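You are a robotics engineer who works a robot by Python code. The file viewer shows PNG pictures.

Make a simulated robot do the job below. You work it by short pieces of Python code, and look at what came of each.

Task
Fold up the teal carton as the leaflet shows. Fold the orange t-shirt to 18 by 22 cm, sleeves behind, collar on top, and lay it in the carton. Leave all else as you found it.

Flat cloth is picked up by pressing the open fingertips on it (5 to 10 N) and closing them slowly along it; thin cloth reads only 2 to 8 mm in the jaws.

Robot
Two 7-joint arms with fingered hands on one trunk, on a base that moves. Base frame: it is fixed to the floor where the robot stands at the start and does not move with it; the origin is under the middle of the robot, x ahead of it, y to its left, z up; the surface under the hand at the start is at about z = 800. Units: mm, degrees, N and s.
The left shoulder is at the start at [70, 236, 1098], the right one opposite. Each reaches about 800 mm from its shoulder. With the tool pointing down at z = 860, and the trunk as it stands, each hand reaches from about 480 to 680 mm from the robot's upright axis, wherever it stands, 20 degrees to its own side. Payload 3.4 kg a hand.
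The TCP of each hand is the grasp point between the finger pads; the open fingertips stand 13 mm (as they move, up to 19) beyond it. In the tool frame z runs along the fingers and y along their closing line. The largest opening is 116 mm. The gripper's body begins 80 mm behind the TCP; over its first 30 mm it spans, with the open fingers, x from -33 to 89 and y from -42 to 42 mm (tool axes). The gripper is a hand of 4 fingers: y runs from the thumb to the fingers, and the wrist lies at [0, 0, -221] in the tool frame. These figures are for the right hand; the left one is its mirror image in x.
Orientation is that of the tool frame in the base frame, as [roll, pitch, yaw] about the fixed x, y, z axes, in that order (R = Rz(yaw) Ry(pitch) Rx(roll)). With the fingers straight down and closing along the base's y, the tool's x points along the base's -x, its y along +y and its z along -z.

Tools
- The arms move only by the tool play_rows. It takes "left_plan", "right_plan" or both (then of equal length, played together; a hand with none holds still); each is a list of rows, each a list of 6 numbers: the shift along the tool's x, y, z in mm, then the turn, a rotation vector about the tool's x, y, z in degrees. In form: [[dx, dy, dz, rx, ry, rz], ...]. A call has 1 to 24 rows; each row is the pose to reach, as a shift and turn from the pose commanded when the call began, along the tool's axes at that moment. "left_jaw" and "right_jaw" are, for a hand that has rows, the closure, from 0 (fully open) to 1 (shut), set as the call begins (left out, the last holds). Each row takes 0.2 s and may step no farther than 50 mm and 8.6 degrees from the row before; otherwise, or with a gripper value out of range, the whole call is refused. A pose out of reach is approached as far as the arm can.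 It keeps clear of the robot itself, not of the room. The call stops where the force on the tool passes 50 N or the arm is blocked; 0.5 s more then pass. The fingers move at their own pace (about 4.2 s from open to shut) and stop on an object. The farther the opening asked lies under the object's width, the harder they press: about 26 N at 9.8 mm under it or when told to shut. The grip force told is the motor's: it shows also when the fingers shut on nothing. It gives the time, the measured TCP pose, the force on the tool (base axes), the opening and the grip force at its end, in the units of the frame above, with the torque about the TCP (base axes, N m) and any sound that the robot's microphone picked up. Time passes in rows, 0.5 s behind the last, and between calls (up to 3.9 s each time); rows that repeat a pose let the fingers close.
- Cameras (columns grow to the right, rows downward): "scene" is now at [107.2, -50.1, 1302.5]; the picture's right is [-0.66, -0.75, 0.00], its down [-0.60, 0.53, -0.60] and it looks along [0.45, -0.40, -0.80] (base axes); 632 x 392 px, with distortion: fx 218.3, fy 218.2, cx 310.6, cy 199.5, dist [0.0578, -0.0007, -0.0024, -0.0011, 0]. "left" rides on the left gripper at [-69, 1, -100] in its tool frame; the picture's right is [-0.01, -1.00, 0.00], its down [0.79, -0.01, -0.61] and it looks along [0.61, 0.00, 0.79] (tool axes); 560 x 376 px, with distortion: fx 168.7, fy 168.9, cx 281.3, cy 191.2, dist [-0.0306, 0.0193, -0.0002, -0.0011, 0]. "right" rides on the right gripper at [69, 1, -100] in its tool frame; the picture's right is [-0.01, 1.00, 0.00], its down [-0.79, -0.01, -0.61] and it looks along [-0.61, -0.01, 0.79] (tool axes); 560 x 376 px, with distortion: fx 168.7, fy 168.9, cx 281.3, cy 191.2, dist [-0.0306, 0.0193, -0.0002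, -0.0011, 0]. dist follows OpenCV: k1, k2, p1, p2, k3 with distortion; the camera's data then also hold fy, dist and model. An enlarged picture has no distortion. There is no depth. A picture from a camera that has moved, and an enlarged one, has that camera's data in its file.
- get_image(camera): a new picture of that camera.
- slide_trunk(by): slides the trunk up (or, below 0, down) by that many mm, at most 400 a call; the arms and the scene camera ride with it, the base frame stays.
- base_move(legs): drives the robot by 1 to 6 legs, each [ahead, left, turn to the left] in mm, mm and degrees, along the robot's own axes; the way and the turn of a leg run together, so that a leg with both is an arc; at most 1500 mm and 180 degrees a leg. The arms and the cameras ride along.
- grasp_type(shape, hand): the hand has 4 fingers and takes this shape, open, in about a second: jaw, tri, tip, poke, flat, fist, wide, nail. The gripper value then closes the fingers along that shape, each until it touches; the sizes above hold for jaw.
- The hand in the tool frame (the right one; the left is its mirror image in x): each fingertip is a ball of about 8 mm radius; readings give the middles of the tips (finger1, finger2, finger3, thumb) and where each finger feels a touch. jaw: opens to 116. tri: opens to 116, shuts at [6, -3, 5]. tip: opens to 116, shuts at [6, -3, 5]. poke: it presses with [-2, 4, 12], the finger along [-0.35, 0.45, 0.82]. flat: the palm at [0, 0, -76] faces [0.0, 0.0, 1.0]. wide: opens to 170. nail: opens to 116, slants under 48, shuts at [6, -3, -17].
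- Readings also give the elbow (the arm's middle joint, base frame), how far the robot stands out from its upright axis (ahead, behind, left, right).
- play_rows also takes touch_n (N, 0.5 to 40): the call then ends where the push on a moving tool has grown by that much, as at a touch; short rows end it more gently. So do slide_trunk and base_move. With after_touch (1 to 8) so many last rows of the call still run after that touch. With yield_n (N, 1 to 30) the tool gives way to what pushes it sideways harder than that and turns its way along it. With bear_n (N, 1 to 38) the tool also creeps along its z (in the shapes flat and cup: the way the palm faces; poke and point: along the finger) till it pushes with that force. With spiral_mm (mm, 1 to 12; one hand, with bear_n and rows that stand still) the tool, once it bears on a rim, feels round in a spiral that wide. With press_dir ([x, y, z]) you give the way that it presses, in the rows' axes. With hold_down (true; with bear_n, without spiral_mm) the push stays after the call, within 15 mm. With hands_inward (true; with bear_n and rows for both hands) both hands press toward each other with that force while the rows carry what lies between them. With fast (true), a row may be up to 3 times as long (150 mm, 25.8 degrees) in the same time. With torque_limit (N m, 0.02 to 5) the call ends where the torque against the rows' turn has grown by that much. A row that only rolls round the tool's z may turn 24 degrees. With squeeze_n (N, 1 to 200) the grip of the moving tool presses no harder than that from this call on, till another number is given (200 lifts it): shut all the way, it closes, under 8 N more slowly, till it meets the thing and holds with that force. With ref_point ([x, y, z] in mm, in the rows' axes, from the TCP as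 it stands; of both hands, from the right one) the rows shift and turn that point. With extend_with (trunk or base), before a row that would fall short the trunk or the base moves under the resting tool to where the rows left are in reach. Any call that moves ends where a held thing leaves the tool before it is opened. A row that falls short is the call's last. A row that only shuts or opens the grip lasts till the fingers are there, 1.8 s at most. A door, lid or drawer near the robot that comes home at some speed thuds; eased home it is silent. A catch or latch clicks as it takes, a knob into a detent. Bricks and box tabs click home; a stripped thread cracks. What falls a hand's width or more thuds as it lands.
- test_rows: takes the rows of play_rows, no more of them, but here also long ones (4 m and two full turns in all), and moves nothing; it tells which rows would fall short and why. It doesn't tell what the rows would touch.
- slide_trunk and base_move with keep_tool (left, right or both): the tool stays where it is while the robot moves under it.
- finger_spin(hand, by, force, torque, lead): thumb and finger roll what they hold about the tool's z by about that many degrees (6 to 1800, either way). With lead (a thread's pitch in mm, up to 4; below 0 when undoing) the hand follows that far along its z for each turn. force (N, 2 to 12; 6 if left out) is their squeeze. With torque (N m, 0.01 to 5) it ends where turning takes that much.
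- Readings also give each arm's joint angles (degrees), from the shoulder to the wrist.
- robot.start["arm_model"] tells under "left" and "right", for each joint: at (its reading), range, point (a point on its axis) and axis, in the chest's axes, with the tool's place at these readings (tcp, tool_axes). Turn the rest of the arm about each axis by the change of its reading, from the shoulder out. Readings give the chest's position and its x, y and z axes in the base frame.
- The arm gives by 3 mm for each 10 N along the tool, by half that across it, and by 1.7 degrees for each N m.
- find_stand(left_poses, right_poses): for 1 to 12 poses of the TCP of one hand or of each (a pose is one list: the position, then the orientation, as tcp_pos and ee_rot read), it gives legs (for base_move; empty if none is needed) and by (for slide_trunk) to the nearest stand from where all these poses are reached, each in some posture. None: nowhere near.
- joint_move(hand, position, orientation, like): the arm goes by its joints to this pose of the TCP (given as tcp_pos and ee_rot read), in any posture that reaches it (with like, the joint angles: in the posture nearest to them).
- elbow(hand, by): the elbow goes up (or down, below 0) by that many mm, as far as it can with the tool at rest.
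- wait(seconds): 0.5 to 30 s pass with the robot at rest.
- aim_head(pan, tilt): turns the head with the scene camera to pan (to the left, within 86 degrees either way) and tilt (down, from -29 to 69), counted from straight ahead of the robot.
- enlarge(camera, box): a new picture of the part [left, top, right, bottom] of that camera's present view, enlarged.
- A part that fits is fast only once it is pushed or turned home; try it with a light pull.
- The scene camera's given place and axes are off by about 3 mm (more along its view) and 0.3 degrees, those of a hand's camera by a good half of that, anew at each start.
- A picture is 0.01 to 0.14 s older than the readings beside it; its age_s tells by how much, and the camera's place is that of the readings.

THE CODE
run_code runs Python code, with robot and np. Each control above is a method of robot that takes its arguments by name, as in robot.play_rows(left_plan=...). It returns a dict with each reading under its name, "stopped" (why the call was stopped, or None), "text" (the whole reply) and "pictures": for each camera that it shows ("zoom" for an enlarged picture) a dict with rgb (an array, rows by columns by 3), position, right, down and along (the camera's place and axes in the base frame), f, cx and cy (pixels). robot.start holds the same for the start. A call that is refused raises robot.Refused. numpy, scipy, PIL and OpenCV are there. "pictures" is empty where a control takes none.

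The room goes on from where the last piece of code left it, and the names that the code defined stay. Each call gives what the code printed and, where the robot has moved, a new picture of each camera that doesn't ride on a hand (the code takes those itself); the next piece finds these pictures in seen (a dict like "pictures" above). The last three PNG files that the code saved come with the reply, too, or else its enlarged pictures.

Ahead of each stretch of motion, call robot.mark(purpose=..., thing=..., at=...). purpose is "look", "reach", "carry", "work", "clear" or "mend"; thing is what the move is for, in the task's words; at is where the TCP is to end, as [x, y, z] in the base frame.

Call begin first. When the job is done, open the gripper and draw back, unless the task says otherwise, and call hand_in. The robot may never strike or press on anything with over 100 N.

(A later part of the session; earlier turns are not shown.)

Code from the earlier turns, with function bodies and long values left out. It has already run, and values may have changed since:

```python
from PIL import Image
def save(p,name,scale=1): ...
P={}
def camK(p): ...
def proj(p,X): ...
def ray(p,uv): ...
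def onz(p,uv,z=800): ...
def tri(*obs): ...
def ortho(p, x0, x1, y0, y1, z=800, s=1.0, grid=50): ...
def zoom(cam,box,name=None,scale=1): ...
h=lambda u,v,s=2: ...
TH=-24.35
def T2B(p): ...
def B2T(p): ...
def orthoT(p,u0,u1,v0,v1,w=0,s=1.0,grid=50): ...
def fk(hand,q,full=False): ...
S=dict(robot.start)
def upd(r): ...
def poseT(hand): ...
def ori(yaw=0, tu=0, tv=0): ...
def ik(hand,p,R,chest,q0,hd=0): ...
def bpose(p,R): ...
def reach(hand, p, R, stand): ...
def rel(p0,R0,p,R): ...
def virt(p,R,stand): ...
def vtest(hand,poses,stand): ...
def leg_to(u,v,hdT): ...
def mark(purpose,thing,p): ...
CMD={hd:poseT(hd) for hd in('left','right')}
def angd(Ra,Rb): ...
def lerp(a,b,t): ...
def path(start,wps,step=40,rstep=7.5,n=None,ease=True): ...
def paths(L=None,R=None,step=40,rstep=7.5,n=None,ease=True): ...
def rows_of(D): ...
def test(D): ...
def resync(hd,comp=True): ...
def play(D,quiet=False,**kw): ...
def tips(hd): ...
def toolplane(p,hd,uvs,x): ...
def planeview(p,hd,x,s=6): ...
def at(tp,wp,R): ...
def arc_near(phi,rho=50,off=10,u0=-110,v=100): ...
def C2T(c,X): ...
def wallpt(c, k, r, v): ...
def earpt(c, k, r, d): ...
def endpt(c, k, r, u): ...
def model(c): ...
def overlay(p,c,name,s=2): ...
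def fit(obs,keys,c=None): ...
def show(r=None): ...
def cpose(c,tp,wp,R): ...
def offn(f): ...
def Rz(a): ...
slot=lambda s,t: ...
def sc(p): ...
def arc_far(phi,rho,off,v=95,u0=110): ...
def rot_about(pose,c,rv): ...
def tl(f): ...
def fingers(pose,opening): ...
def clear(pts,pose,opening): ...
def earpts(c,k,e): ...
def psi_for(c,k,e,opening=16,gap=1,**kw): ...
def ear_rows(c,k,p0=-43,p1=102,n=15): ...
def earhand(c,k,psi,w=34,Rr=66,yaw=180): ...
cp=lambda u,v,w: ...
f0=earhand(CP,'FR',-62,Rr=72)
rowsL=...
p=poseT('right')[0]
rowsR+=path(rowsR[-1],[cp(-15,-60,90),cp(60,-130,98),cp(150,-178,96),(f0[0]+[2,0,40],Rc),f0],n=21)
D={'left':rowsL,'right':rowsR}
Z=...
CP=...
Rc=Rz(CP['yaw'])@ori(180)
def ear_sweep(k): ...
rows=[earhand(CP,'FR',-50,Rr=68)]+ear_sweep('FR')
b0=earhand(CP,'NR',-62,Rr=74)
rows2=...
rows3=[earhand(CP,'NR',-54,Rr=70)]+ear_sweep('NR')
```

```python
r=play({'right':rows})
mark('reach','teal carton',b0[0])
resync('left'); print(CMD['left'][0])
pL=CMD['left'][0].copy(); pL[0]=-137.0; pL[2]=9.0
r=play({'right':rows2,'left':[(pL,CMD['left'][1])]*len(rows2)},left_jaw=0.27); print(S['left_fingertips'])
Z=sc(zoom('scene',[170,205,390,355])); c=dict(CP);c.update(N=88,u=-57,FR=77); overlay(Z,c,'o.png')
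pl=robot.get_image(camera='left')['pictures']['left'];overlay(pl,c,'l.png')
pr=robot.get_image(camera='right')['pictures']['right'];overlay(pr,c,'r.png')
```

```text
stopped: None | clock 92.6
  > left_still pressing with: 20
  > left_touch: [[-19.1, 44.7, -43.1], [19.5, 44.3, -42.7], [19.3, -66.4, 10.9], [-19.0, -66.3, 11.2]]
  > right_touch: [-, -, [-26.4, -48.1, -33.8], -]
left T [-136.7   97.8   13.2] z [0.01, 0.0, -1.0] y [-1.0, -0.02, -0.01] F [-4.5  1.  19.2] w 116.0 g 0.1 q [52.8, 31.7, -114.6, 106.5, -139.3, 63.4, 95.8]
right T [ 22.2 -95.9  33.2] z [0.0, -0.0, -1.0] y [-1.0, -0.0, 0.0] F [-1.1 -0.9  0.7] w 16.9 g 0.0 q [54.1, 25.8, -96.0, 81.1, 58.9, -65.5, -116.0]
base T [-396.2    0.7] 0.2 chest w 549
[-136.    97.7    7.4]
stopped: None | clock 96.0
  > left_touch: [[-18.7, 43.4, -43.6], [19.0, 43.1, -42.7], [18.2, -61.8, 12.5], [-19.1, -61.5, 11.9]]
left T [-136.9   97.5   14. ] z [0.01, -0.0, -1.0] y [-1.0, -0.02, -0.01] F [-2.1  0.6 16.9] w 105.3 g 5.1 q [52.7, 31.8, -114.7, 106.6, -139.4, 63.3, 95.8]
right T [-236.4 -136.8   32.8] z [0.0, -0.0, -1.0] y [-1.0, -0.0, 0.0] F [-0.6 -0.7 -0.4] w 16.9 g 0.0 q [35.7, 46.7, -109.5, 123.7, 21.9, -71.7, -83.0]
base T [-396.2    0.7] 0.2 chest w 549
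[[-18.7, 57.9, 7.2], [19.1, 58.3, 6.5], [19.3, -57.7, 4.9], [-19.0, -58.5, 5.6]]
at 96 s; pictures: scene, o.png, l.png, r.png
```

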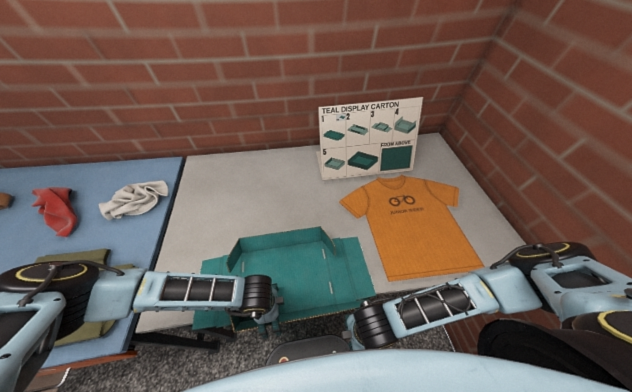

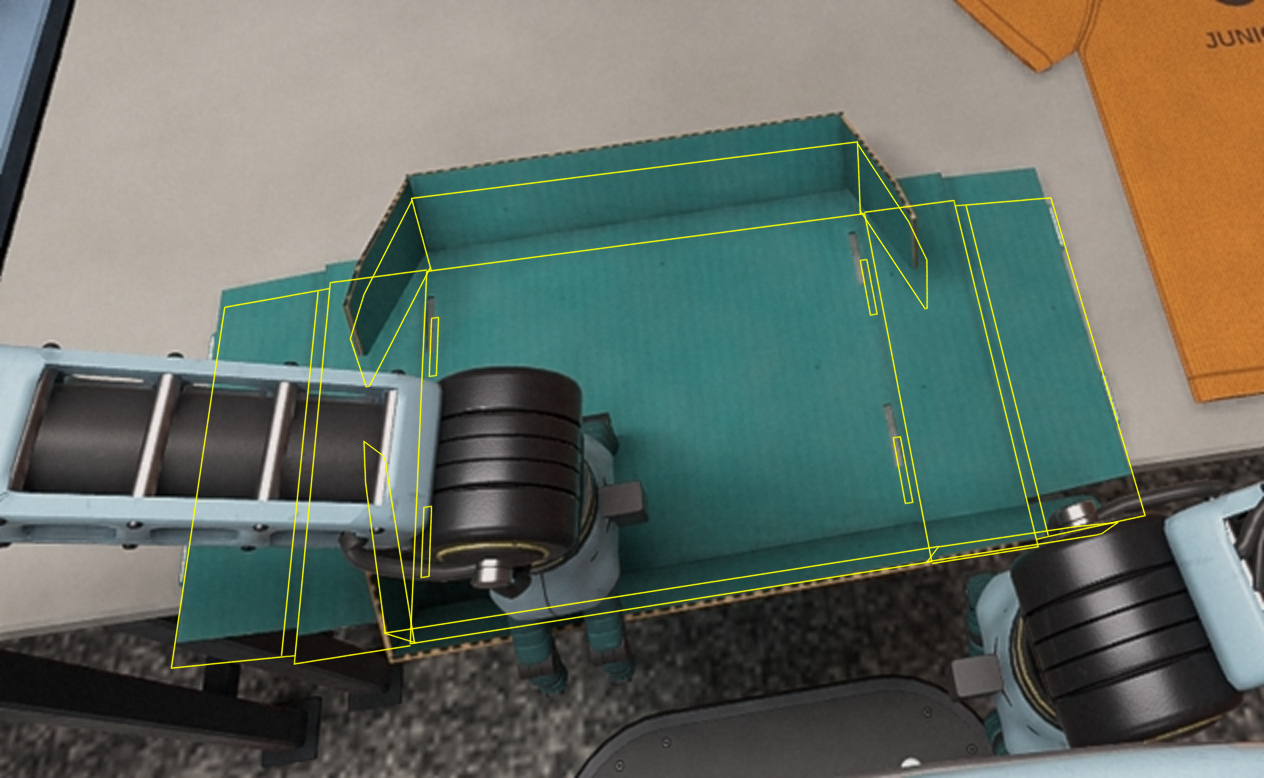

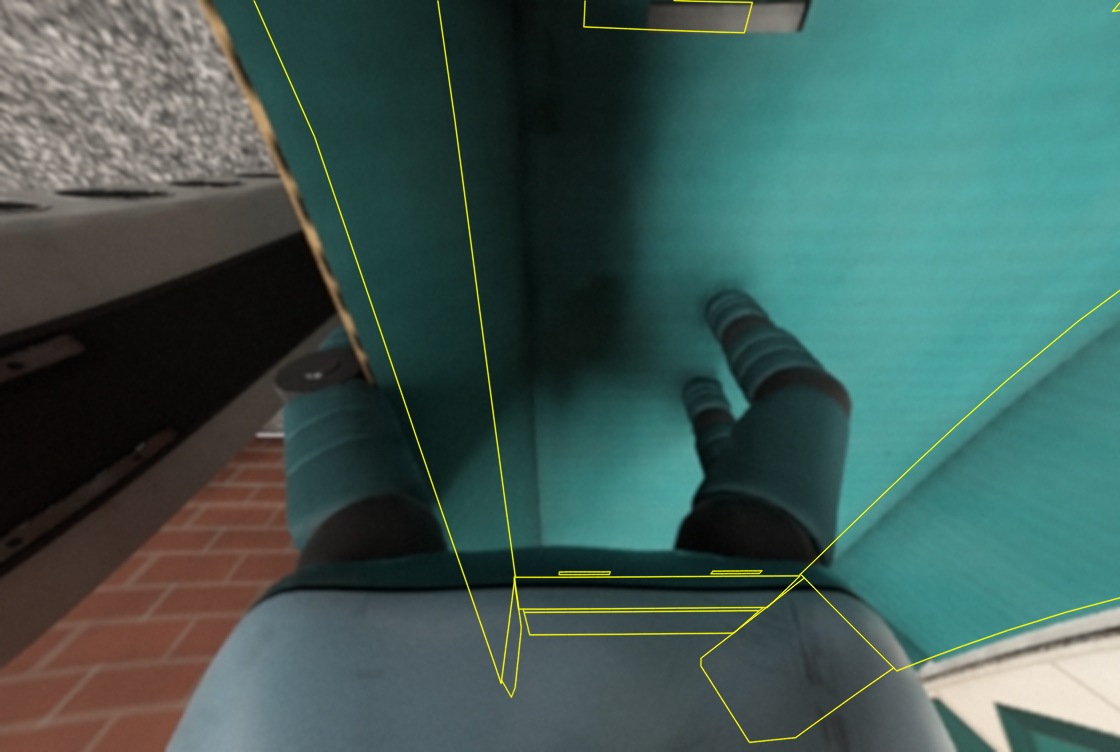

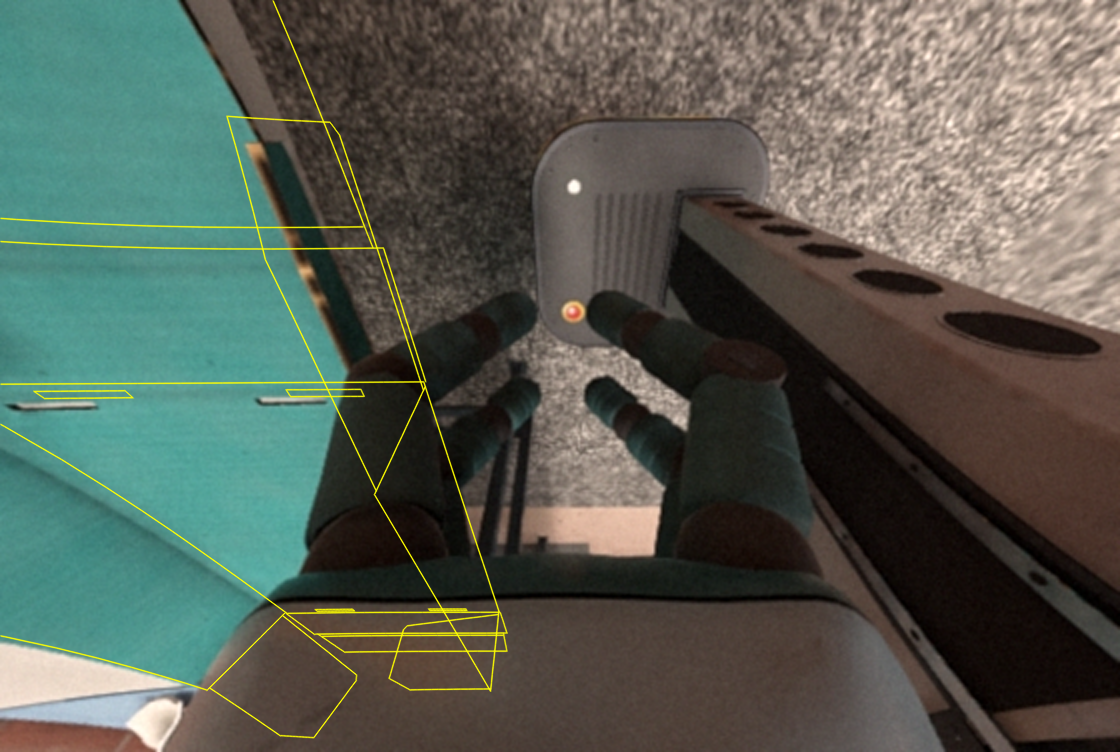

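```python
CP['FR']=77
CP=fit([(Z,h(178,640),lambda c:endpt(c,'L',131,-103.5)),(Z,h(222,290),lambda c:endpt(c,'L',131,103.5)),(Z,h(1130,474),lambda c:endpt(c,'R',131,-103.5)),(Z,h(1035,168),lambda c:endpt(c,'R',131,103.5)),
 (Z,h(408,175),lambda c:wallpt(c,'F',62,146.5)),(Z,h(842,114),lambda c:wallpt(c,'F',62,-146.5)),(Z,h(391,661),lambda c:wallpt(c,'N',62,146.5)),(Z,h(914,217),lambda c:earpt(c,'FR',45,104)),(Z,h(346,305),lambda c:earpt(c,'FL',45,104))],['u','v','yaw','N','F','FL','FR'])
Rc=Rz(CP['yaw'])@ori(180)
mark('work','teal carton',earhand(CP,'NR',120)[0])
rows=[earhand(CP,'NR',-54,Rr=70)]+ear_sweep('NR')
rows+=path(rows[-1],[earhand(CP,'NR',72,w=50),earhand(CP,'NR',58,w=80),earhand(CP,'NR',62,w=118)],step=26,ease=False)
D={'right':rows}
if test(D):
    r=play(D)
    Z=sc(zoom('scene',[170,205,390,355])); c=dict(CP);c.update(NR=77); overlay(Z,c,'o.png')
    pr=robot.get_image(camera='right')['pictures']['right'];overlay(pr,c,'r.png')
```

```text
{'u': -38.7, 'v': 46.4, 'yaw': 1.2, 'N': 61.2, 'F': 61.4, 'FL': 77.4, 'FR': 77.0} res [-1.1  0.7 -0.3 -0.4  1.4 -0.6  0.6 -0.3 -0.9 -0.2  1.3 -1.  -0.9  0.1  0.1  0.4 -0.  -0.3]
23 rows: every row is in reach
stopped: None | clock 101.2
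  > left_touch: [[-19.4, 36.3, -48.6], -, [17.9, -35.7, 12.8], [-17.9, -36.6, 13.8]]
left T [-134.3   97.3   15. ] z [0.03, 0.0, -1.0] y [-1.0, -0.02, -0.03] F [ 1.5  1.1 19.8] w 52.0 g 0.0 q [52.8, 31.9, -114.7, 107.0, -140.6, 63.7, 96.5]
right T [-105.1 -132.8  116.9] z [-0.0, -0.0, -1.0] y [-1.0, -0.02, 0.0] F [-1.1 -0.7 -0.5] w 16.6 g 0.0 q [54.4, 48.1, -98.4, 124.3, 49.6, -76.6, -97.9]
base T [-396.2    0.7] 0.2 chest w 549
at 101 s; pictures: scene, o.png, r.png
```

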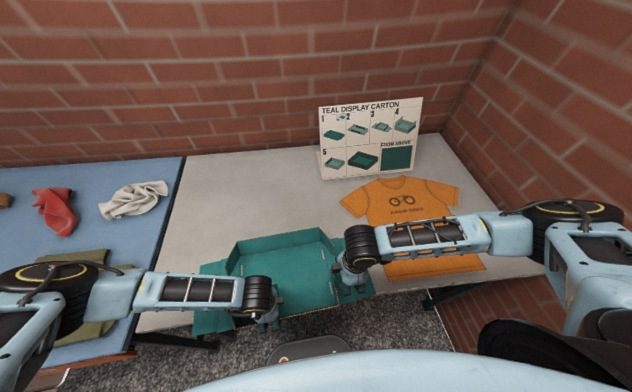

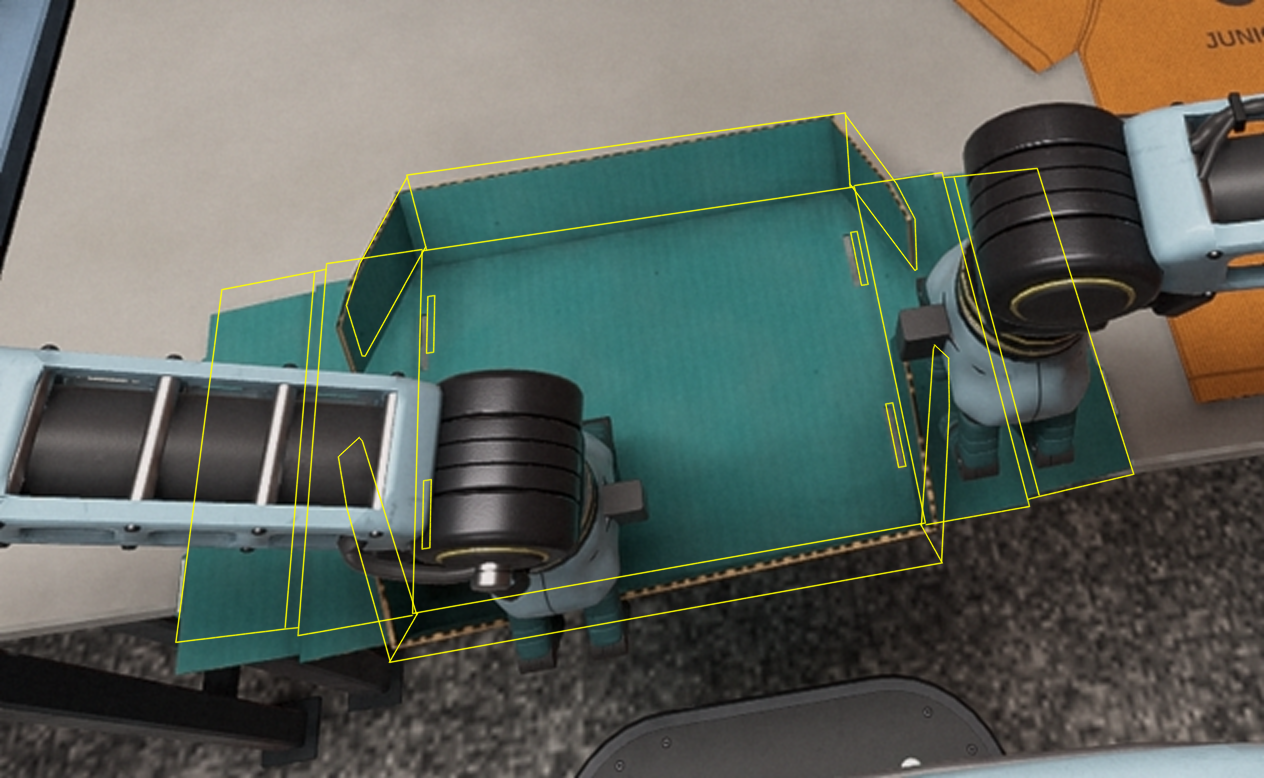

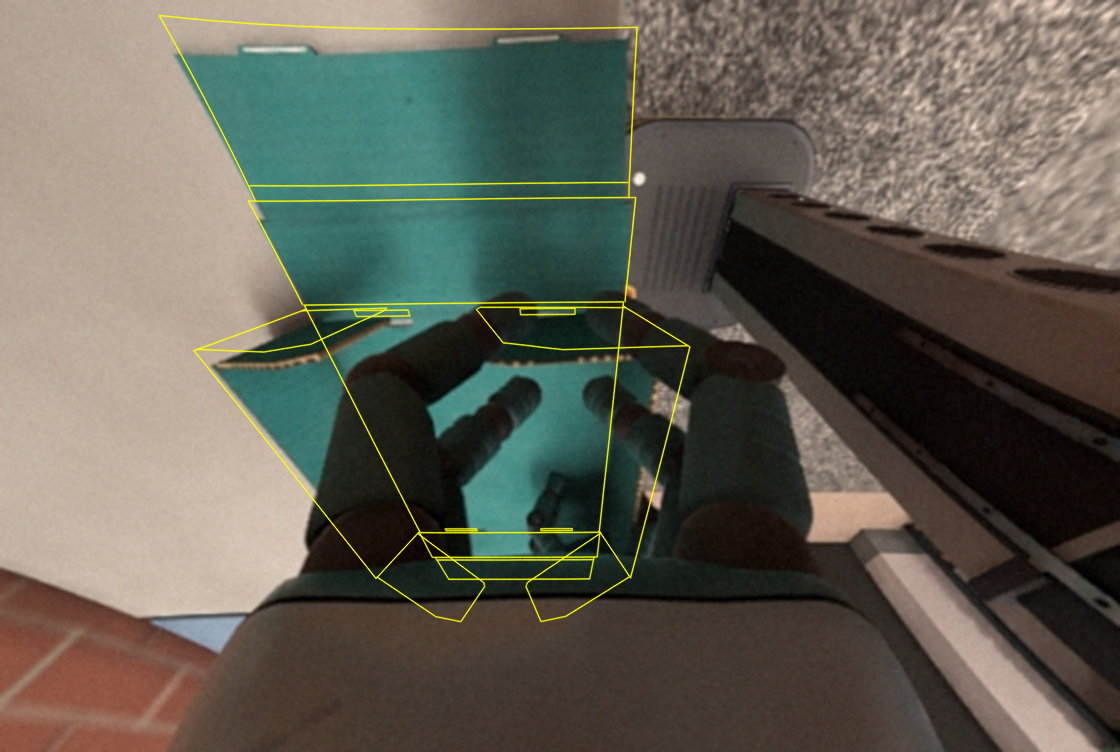

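```python
CP.update(NR=80,N=78)
CP=fit([(Z,h(177,673),lambda c:endpt(c,'L',131,-103.5)),(Z,h(211,314),lambda c:endpt(c,'L',131,103.5)),(Z,h(1131,470),lambda c:endpt(c,'R',131,-103.5)),(Z,h(425,340),slot(1,1)),(Z,h(851,262),slot(1,-1)),
 (Z,h(399,191),lambda c:wallpt(c,'F',62,146.5)),(Z,h(833,116),lambda c:wallpt(c,'F',62,-146.5)),(Z,h(396,647),lambda c:wallpt(c,'N',62,146.5)),(Z,h(936,530),lambda c:wallpt(c,'N',62,-146.5)),(Z,h(339,324),lambda c:earpt(c,'FL',45,104)),(Z,h(906,352),lambda c:earpt(c,'NR',45,104))],['u','v','yaw','N','F','FL','NR'])
cq=lambda u,v,w,yaw=90:(C2T(CP,(u,v,w)),Rz(CP['yaw'])@ori(yaw))
mark('reach','teal carton',cq(104,-35,13)[0])
rows=path(CMD['right'],[cq(0,-130,120,150),cq(90,-65,105,112),cq(133,-35,88),cq(135,-35,68)],n=18)+[cq(135,-35,56),cq(134,-35,48),cq(126,-35,47),cq(115,-35,48),cq(107,-35,48),cq(105,-35,42)]
D={'right':rows}
if test(D):
    r=play(D,right_jaw=0)
    Z=sc(zoom('scene',[170,205,390,355])); c=dict(CP);c.update(F=88); overlay(Z,c,'o.png')
    pr=robot.get_image(camera='right')['pictures']['right'];overlay(pr,c,'r.png')
    pl=robot.get_image(camera='left')['pictures']['left'];overlay(pl,c,'l.png')
```

```text
{'u': -45.8, 'v': 48.0, 'yaw': 2.9, 'N': 76.9, 'F': 60.6, 'FL': 77.4, 'NR': 86.9} res [-1.5 -0.1  0.  -0.6  1.7  0.6 -0.1  0.8  1.7  0.3 -1.1  0.1  1.9  0.3 -3.1  1.5  2.2  1.7 -0.  -0.4 -0.9 -7. ]
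24 rows: every row is in reach
stopped: None | clock 106.4
  > left_touch: [[-19.4, 37.1, -48.4], -, [18.1, -36.2, 12.7], [-17.4, -35.5, 13.5]]
  > right_touch: [-, [-9.7, 59.2, -23.1], [-9.9, -59.1, -21.8], -]
left T [-134.2   97.4   15. ] z [0.03, -0.0, -1.0] y [-1.0, -0.02, -0.03] F [ 1.4  0.2 20.1] w 51.9 g 0.9 q [52.8, 31.9, -114.7, 107.1, -140.5, 63.7, 96.5]
right T [63.2 18.5 41.2] z [0.0, -0.0, -1.0] y [-0.05, 1.0, -0.0] F [ 1.4 -0.7  1.4] w 115.7 g 0.0 q [49.1, -0.7, -81.2, 51.8, 51.4, -72.2, -37.3]
base T [-396.1    0.7] 0.2 chest w 549
at 106 s; pictures: scene, o.png, r.png, l.png
```

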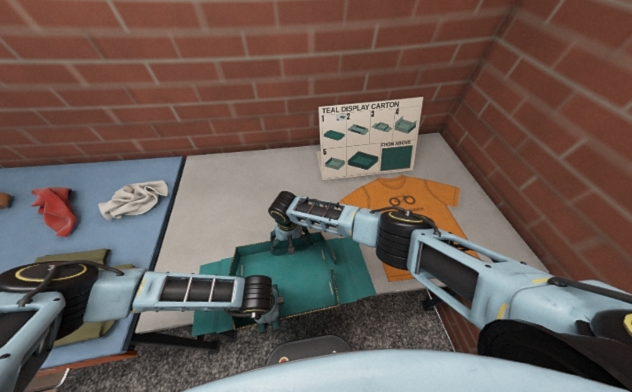

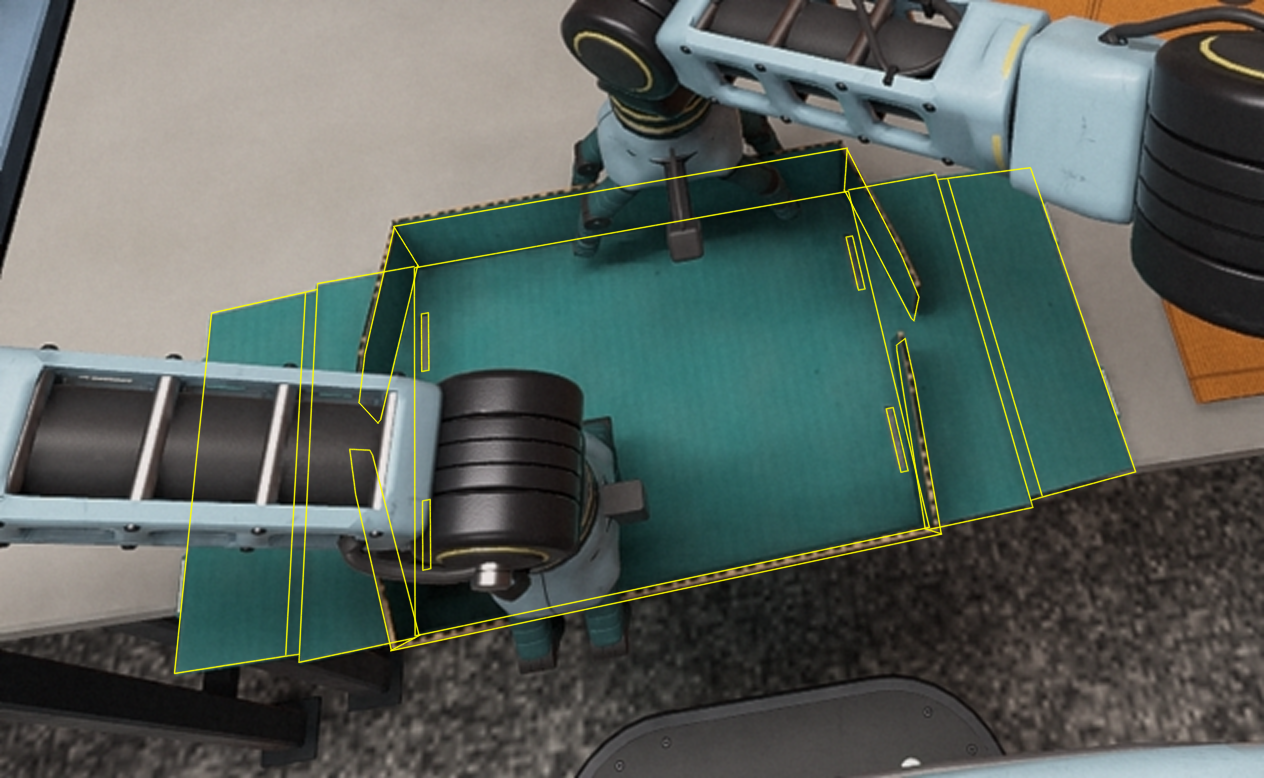

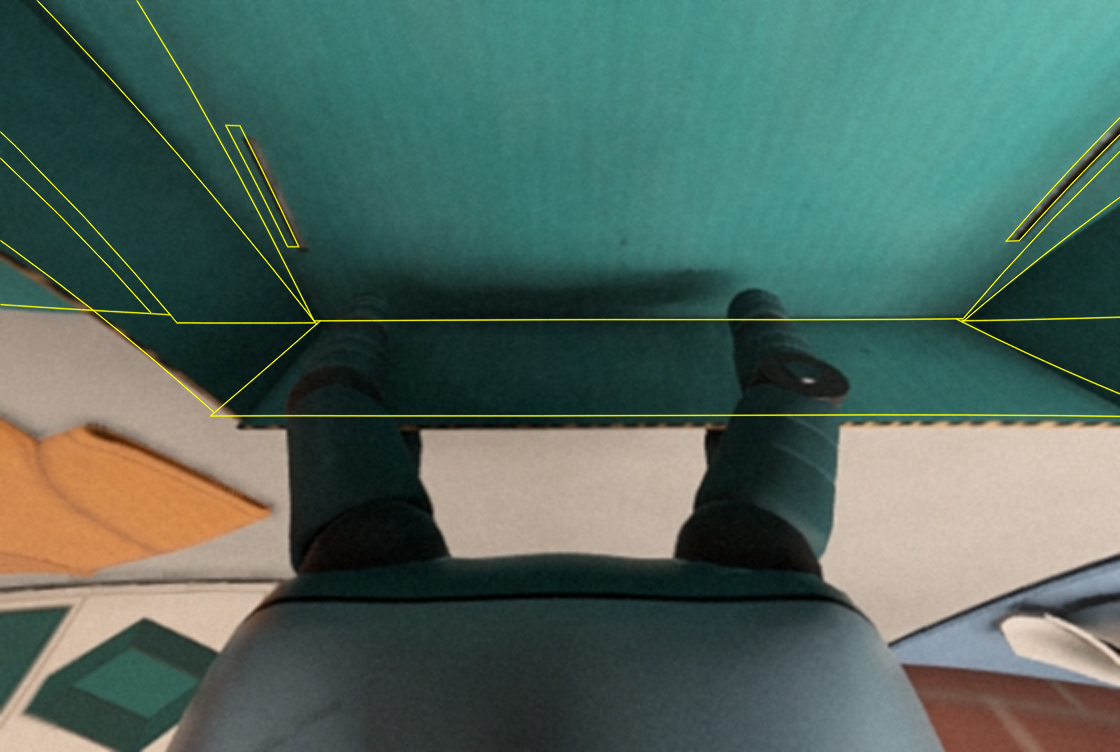

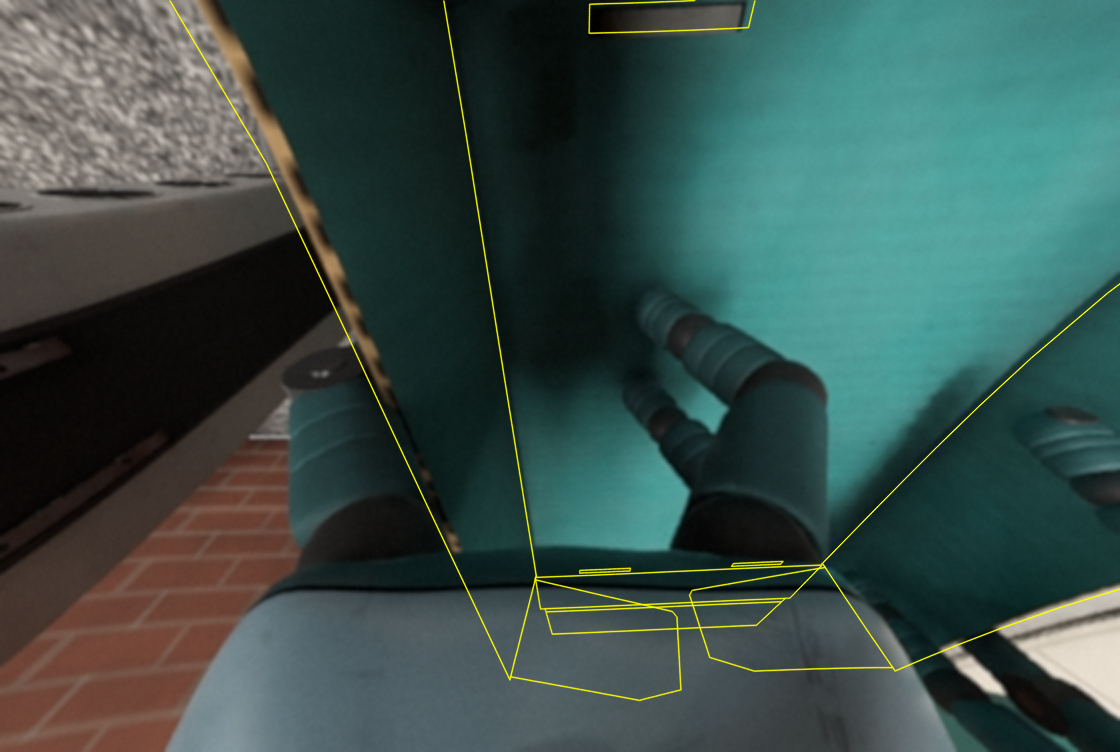

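```python
mark('work','teal carton',cq(103.5,-35,13)[0])
r=play({'right':[cq(104,-35,32),cq(103.5,-35,22),cq(103.5,-35,17),cq(103.5,-35,15.5),cq(103.5,-35,15.5),cq(103.5,-35,15.5)]},bear_n=24,hold_down=True)
Z=sc(zoom('scene',[170,205,390,355])); c=dict(CP);c.update(F=90); overlay(Z,c,'o.png')
Zb1=sc(zoom('scene',[70,270,190,375],'za.png',2))
Image.fromarray(P['scene']['rgb'][230:370,30:200]).resize((170*6,140*6),Image.LANCZOS).save('zb.png')
```

```text
stopped: None | clock 108.5
  > left_touch: [[-18.7, 36.6, -48.3], -, [17.7, -37.3, 12.7], [-18.4, -36.8, 11.9]]
  > right_still pressing with: 24
  > right_touch: [[17.1, 67.3, 10.0], [-19.7, 66.2, 10.9], [-19.5, -67.9, 12.9], [17.5, -68.0, 9.3]]
left T [-134.8   97.4   15. ] z [0.03, 0.0, -1.0] y [-1.0, -0.02, -0.03] F [ 2.7  0.9 19.3] w 52.2 g 1.1 q [52.8, 31.9, -114.7, 106.9, -140.5, 63.6, 96.4]
right T [61.5 18.7 12.2] z [-0.01, 0.0, -1.0] y [-0.05, 1.0, 0.0] F [ 0.2 -3.  23.5] w 115.4 g 0.0 q [47.3, -5.8, -80.7, 40.1, 51.6, -66.9, -42.4]
base T [-396.2    0.7] 0.2 chest w 549
at 108 s; pictures: scene, o.png, za.png, zb.png
```

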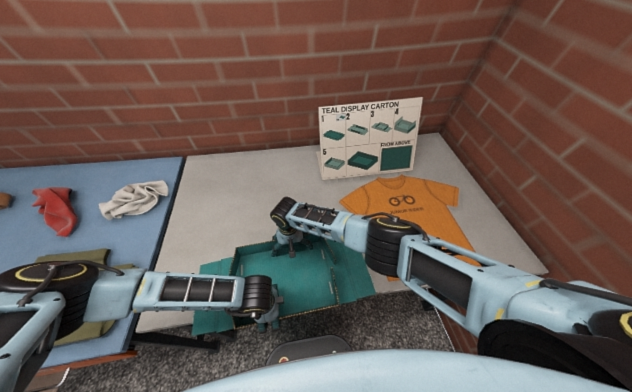

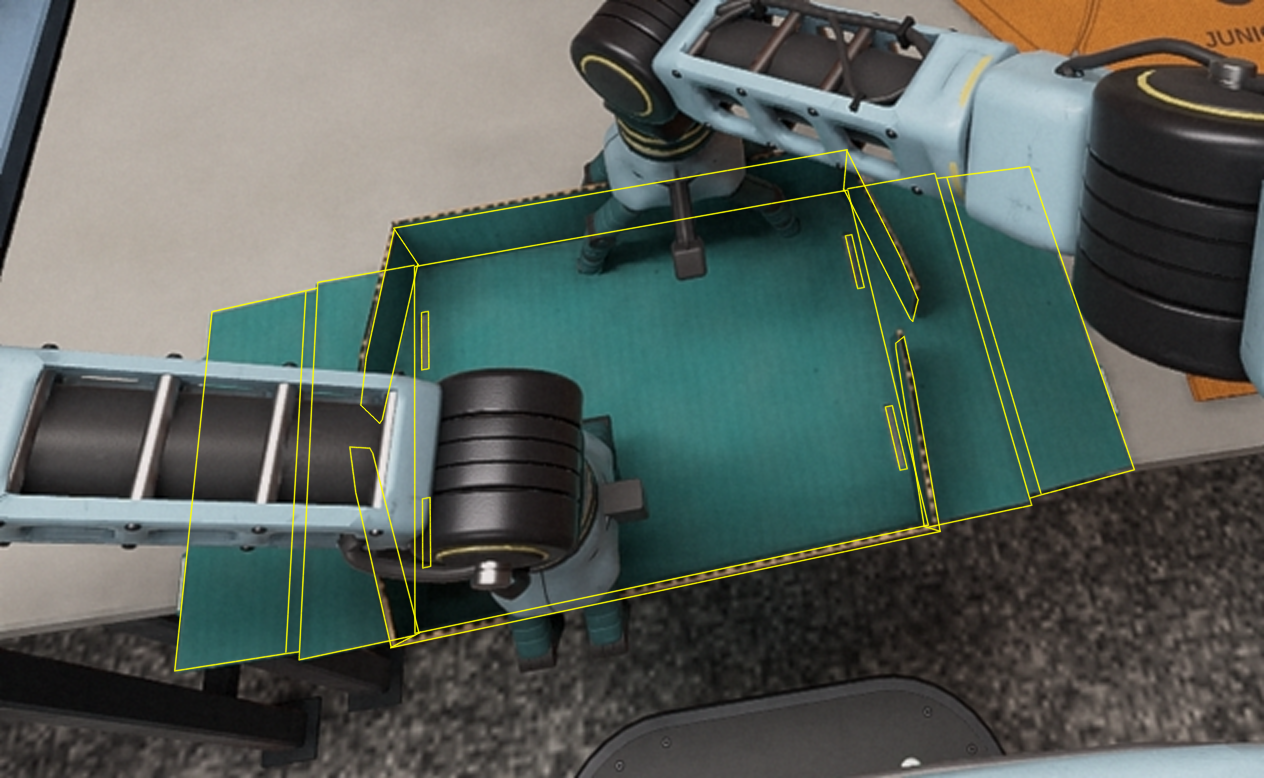

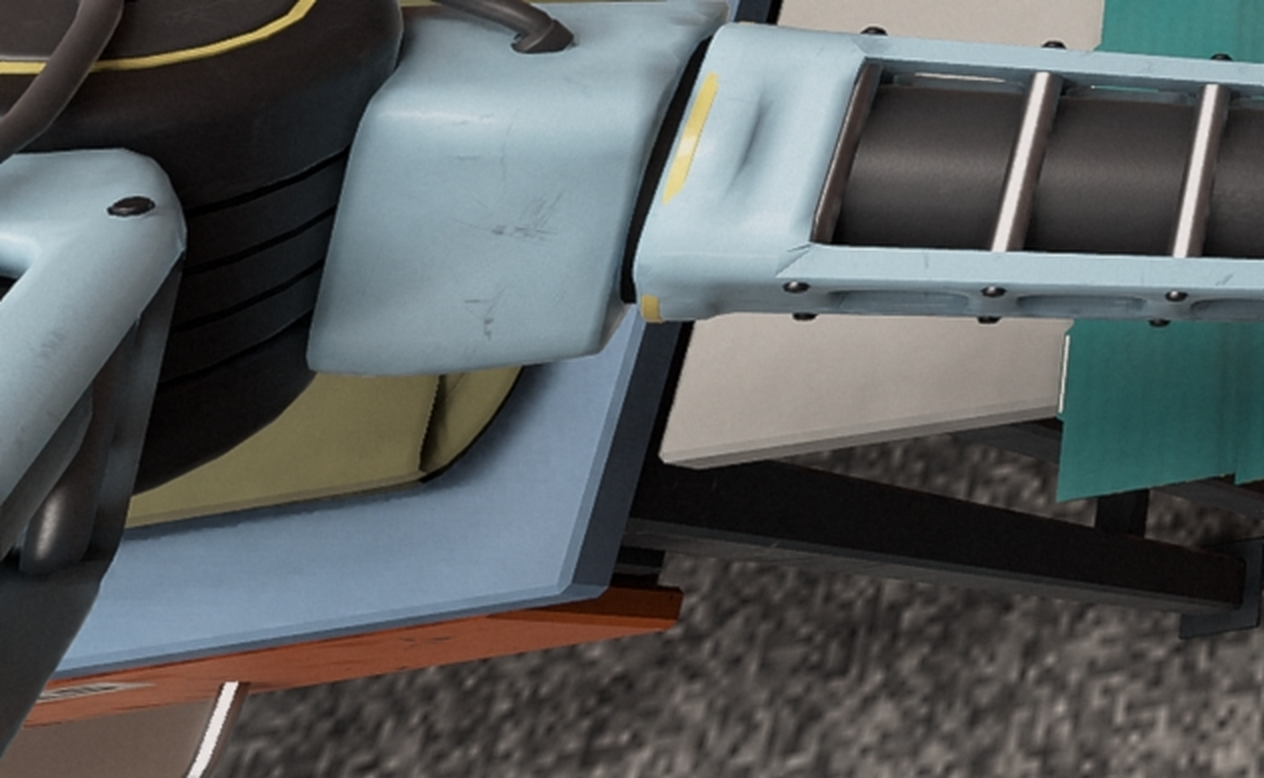

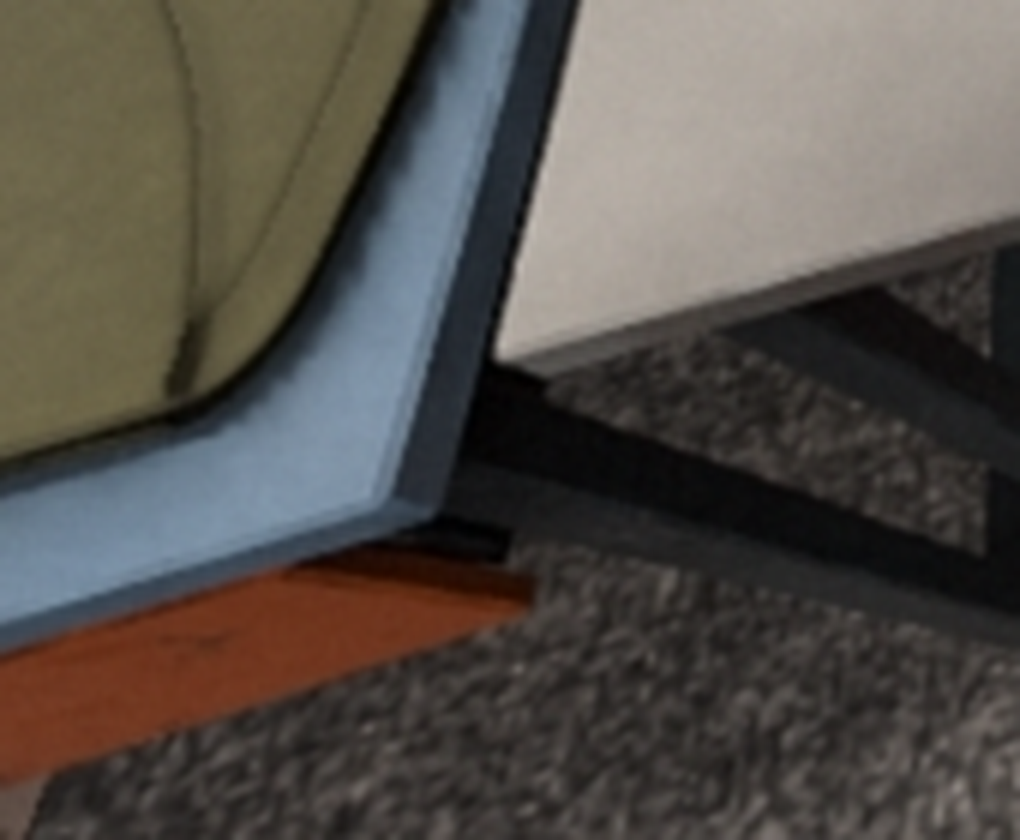

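```python
for a,b in(((390,497),(568,588)),((497,360),(661,460)),((533,600),(682,612))):
    X,e=tri((sc(P['scene']),((a[0]+.5)/6-.5+30,(a[1]+.5)/6-.5+230)),(Zb1,h(*b))); print(B2T(X),e)
def fgeo(op):
    yt=8+op/2
    kn=np.interp(op,[0,16,116],[37,40,49]); kz=np.interp(op,[0,16,116],[-42,-43,-47]); dy=np.interp(op,[0,16,116],[19,25,60]); dz=np.interp(op,[0,16,116],[-9,-10,-12])
    return [(yt,5,8),(dy,dz,8.7),(kn,kz,11),(28,-80,12)]
def handpts(hd,op):
    P_=[];g=fgeo(op)
    for x in(19,-19):
        for s in(1,-1):
            for a,b in zip(g[:-1],g[1:]):
                for t in np.linspace(0,1,7): q=np.array(a)*(1-t)+np.array(b)*t; P_.append((x,s*q[0],q[1],q[2],0))
    m=1 if hd=='right' else -1
    for z in(-86,-100,-117):
        for x in(-27,0,27):
            for y in(-36,0,36): P_.append((x,y,z,6,1))
    for z in range(-135,-215,-15): P_.append((0,0,z,38,1))
    P_.append((0,0,-221,62,1)); P_+= [(m*75,0,-105,22,2),(m*52,0,-112,12,2),(-m*50,0,-120,20,2),(-m*50,0,-140,20,2)]
    return np.array(P_,float)
def boxd(X,lo,hi): return np.linalg.norm(np.maximum(0,np.maximum(np.array(lo)-X,X-np.array(hi))),axis=1)
def roomclear(hd,pose,op):
    H=handpts(hd,op); X=pose[0]+H[:,:3]@pose[1].T
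    return [round(float((boxd(X,lo,hi)-H[:,3]).min())) for lo,hi in(((-132,-825,-35),(615,480,0)),((-195,470,-200),(615,1500,35)))]
def panelpts(c,k,r0,r1,hw): return C2T(c,[endpt(c,k,r,u) for r in np.linspace(r0,r1,21) for u in np.linspace(-hw,hw,71)])
def flapclear(hd,pose,op,c,k):
    H=handpts(hd,op); X=pose[0]+H[:,:3]@pose[1].T; Q=np.r_[panelpts(c,k,0,68,110),panelpts(c,k,71,131,104.5)]
    d=np.linalg.norm(X[:,None]-Q[None],axis=2).min(1)-H[:,3]-1; i=d.argmin(); return round(float(d[i]),1),H[i,:3].round().tolist()
def endori(c,k,T,psi=0):
    t=1 if k=='L' else -1
    return Rz(c['yaw']+t*psi)@ori(90,0,-t*T)
def endpose(c,k,s,w,u,T,psi=0,op=52,far=False):
    # inner (I) fingertips' middle at (s,w); u of the middle of the pair, or of its far finger
    t=1 if k=='L' else -1; R=endori(c,k,T,psi)
    return at((-19 if far else 0,-t*(8+op/2),5),C2T(c,(u,t*(149.5+s),w)),R)
print(endori(CP,'L',55,30))
for T,psi in((55,0),(55,25),(50,35),(55,35)):
  for s,w in((150,-22),(124,-24)):
    po=endpose(CP,'L',s,w,-89,T,psi,far=True); print(T,psi,s,w,po[0],roomclear('left',po,52),flapclear('left',po,52,CP,'L'),po[0]-221*po[1][:,2])
```

```text
[-168.3  498.4    2.1] [0.4, 0.4]
[-128.2  480.7   -3.2] [0.9, 0.9]
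[-162.8  550.1 -152.5] [1.7, 1.7]
[[-0.8 -0.3  0.4]
 [-0.5  0.5 -0.7]
 [-0.  -0.8 -0.6]]
55 0 150 -22 [-170.   365.2  -47. ] [-9, -38] (21.0, [-19.0, -35.0, -0.0]) [-179.2  546.    79.8]
55 0 124 -24 [-168.7  339.3  -49. ] [-11, -30] (2.7, [-19.0, -39.0, -16.0]) [-177.9  520.1   77.8]
55 25 150 -22 [-177.7  354.6  -47. ] [2, -18] (19.3, [19.0, -36.0, -5.0]) [-262.4  514.6   79.8]
55 25 124 -24 [-176.4  328.6  -49. ] [-1, 8] (1.5, [-19.0, -39.0, -22.0]) [-261.1  488.6   77.8]
50 35 150 -22 [-180.6  351.2  -44.8] [10, -13] (14.8, [19.0, -38.0, -11.0]) [-284.6  484.8   97.2]
50 35 124 -24 [-179.3  325.2  -46.8] [9, 13] (-2.1, [-19.0, -39.0, -22.0]) [-283.3  458.8   95.2]
55 35 150 -22 [-179.3  349.6  -47. ] [10, -16] (15.9, [19.0, -37.0, -8.0]) [-290.5  492.4   79.8]
55 35 124 -24 [-178.   323.6  -49. ] [9, 10] (0.1, [-19.0, -39.0, -22.0]) [-289.2  466.4   77.8]
at 108 s; pictures: none, as the robot has not moved
```

```python
def roomclear(hd,pose,op):
    H=handpts(hd,op); X=pose[0]+H[:,:3]@pose[1].T
    return [round(float((boxd(X,lo,hi)-H[:,3]).min())) for lo,hi in(((-132,-825,-35),(615,482,0)),((-173,492,-200),(615,1500,3)),((-125,525,0),(200,900,30)))]
OP=44
mark('reach','teal carton',endpose(CP,'L',146,-22,-89,55,35,OP,True)[0])
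p=poseT('left')[0]; R=CMD['left'][1]; resync('left')
up=[(np.array([p[0]-d,p[1],w]),R) for d,w in((1,16),(3,32),(6,55),(8,80))]
pre=endpose(CP,'L',146,-22,-89,55,35,OP,True)
W=[(np.array([-165,150,104.]),ori(172,0,-6)),(np.array([-195,270,85.]),Rz(20)@ori(125,0,-25)),endpose(CP,'L',152,40,-96,50,35,OP,True),endpose(CP,'L',150,5,-92,55,35,OP,True),pre]
rows=path(up[-1],W,step=36,rstep=7)
print([roomclear('left',q,OP) for q in rows[-8:]]); print([flapclear('left',q,OP,CP,'L')[0] for q in rows[-8:]])
def polar(a,r=118): return r*np.cos(np.radians(a)),2+r*np.sin(np.radians(a))
def hookrows(c,k,psi0=35,u0=-89):
    out=[endpose(c,k,135,-22,u0,55,psi0,OP,True),endpose(c,k,124,-21,u0,55,psi0,OP,True)]
    for a in(-7,0,8,16,24,32,39): out.append(endpose(c,k,*polar(a,119),u0,55,psi0,OP,True))
    for t,a in zip((0.08,0.22,0.4,0.6,0.78,0.92,1),(45,50,55,60,65,70,75)): out.append(endpose(c,k,*polar(a,119-4*t),u0+(19-u0)*t,55,psi0*(1-t),OP,True))
    return out
hr=hookrows(CP,'L'); print([roomclear('left',q,OP) for q in hr])
def Ipos(th,rho):
    a=np.radians(th); return np.array([-7.5*np.sin(a/2)-rho*np.sin(a)+9.5*np.cos(a),65.5+7.5*np.cos(a/2)+rho*np.cos(a)+9.5*np.sin(a)])
def rollpose(c,k,th):
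    I=Ipos(th,np.interp(th,[0,45,60,75,90,110,130,135],[42,42,41,39,38,41,47,49])); T=min(55,np.degrees(np.arccos(min(1,(10.5-I[0])/(OP+16)))))
    return endpose(c,k,I[0],I[1],0,T,0,OP)
rr=[rollpose(CP,'L',t) for t in range(0,136,9)]
test({'left':up+rows}); test({'left':rows[::3]+hr[::2]+rr[::2]})
```

```text
[[73, 157, 164], [65, 136, 144], [56, 115, 124], [48, 96, 105], [43, 78, 87], [29, 54, 70], [13, 28, 59], [10, 15, 60]]
[52.2, 38.6, 31.0, 32.2, 35.4, 24.1, 9.5, 14.4]
[[9, 25, 69], [9, 36, 78], [8, 44, 83], [8, 50, 83], [17, 61, 87], [29, 74, 95], [29, 90, 106], [32, 106, 119], [38, 121, 132], [37, 132, 140], [36, 139, 146], [41, 144, 146], [46, 149, 137], [50, 153, 138], [53, 158, 143], [56, 162, 149]]
20 rows: every row is in reach
22 rows: left hand would fall short: row 14, 15, 16, 18, 19, 20, 21, 22 (row 14: joint 3, 5 at its end (1 is at the shoulder); short by 10.0 mm and 3.0 degrees; another posture of the arm reaches the last pose; with extend_with the robot looks for a place from which the rows are in reach)
at 108 s; pictures: scene
```

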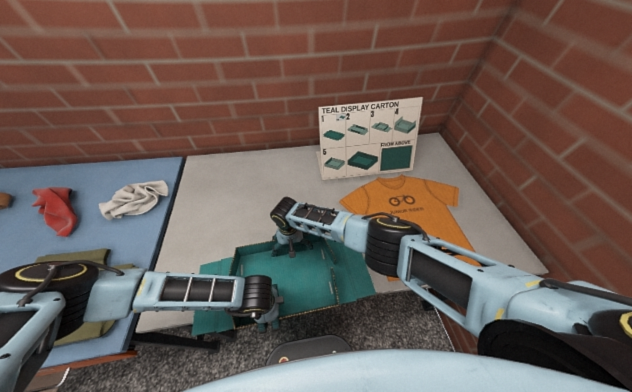

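```python
def track(hand,poses,chestw=None,q0=None,base=None):
    x,y,hd=S['robot x, y, heading']; b=B2T([x,y,0]); ch=np.array([b[0],b[1],chestw or S['chest position'][2]-800]); hdT=hd-TH
    if base is not None: ch[:2]=base[:2]; hdT=base[2]
    q=np.array(S[hand+'_joint angles'] if q0 is None else q0); out=[]
    for p,R in poses:
        q,e,pts=ik(hand,p,R,ch,q,hdT); out.append((q,e,pts[3]))
    return out
for q,e,el in track('left',(up+rows+hr+rr))[::3]: print(q,round(e,1),el)
for dz in(0,-50,-100,-150):
    print(dz,vtest('left',rows[::3]+hr[::2]+rr[::2],(-396.2,0.7,0.2,dz)).split('\n')[0])
```

```text
[  53.3   31.9 -114.3  106.7 -137.8   63.5   94.6] 0.0 [-137.9  360.5  391.6]
[  58.8   36.5 -112.2  120.1 -134.5   71.5   97.2] 0.0 [-132.2  379.5  416.7]
[  63.1   59.5 -119.8  134.2 -142.1   58.9   79.7] 0.0 [-192.   461.2  462.7]
[  63.4   81.7 -128.6  134.5 -151.3   35.6   52.5] 0.0 [-281.6  505.4  504.2]
[  59.7   92.6 -132.1  122.3 -140.2    5.8   15.1] 0.0 [-330.8  512.   526.7]
[  52.9   82.3 -138.6  100.4 -126.3  -29.7   -7.6] 0.0 [-297.4  506.4  497.3]
[  33.4   61.  -134.5   69.1 -118.4  -59.3   -7.3] 0.0 [-262.4  467.3  411.3]
[  29.9   55.  -132.3   64.9 -114.9  -58.3   -8.7] 0.0 [-258.5  450.   387.4]
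[  36.8   64.6 -133.4   79.8 -117.9  -52.8  -12.7] 0.0 [-263.   476.2  427.3]
[  43.7   75.5 -133.8   95.4 -121.8  -44.7  -16. ] 0.0 [-281.8  497.5  470.1]
[  54.7   79.8 -135.1  101.1 -137.8  -35.5   -4.6] 0.0 [-284.7  503.5  491.8]
[  74.4   67.2 -145.    90.1 -162.   -41.2   20.8] 4.6 [-218.2  483.9  492.8]
[  76.3   58.  -145.    86.2 -162.   -43.3   23.5] 12.4 [-180.   461.6  487.5]
[  77.5   56.6 -145.    89.4 -162.   -39.2   24.6] 7.7 [-173.2  457.5  489.5]
[  79.8   56.1 -145.    97.3 -162.   -23.6   25. ] 18.5 [-169.1  456.   495.3]
[  71.8   60.9 -123.6  106.2  -84.7   23.9  -56.4] 0.0 [-187.6  465.7  484.7]
[  73.7   52.2 -124.   108.8 -114.    37.9  -21.1] 0.0 [-154.2  439.9  480.2]
[  70.8   47.9 -124.4  104.3 -116.9   37.9  -18. ] 0.0 [-143.9  425.3  466.8]
0 left hand would fall short: row 15, 18, 19, 20, 21, 22 (row 15: joint 3, 5 at its end (1 is at the shoulder); short by 31.0 mm and 3.0 degrees; another posture of the arm reaches the last pose; with extend_with the robot looks for a place from which the rows are in reach)
-50 left hand would fall short: row 13, 14, 15, 16, 17, 18, 19, 20, 21, 22 (row 13: joint 5 at its end (1 is at the shoulder); short by 35.0 mm and 10.0 degrees; another posture of the arm reaches the last pose; with extend_with the robot looks for a place from which the rows are in reach)
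-100 left hand would fall short: row 2, 3, 4, 5, 6, 7, 8, 9, 10, 11, 12, 13 (row 2: joint 4 at its end (1 is at the shoulder); short by 44.0 mm and 9.0 degrees; another posture of the arm reaches the last pose; with extend_with the robot looks for a place from which the rows are in reach)
-150 left hand would fall short: row 2, 3, 4, 5, 6, 7, 8, 9, 10, 11, 12, 13, 14, 15, 16, 17, 18 (row 2: joint 4 at its end (1 is at the shoulder); short by 68.0 mm and 15.0 degrees; another posture of the arm reaches the last pose; with extend_with the robot looks for a place from which the rows are in reach)
at 108 s; pictures: scene
```

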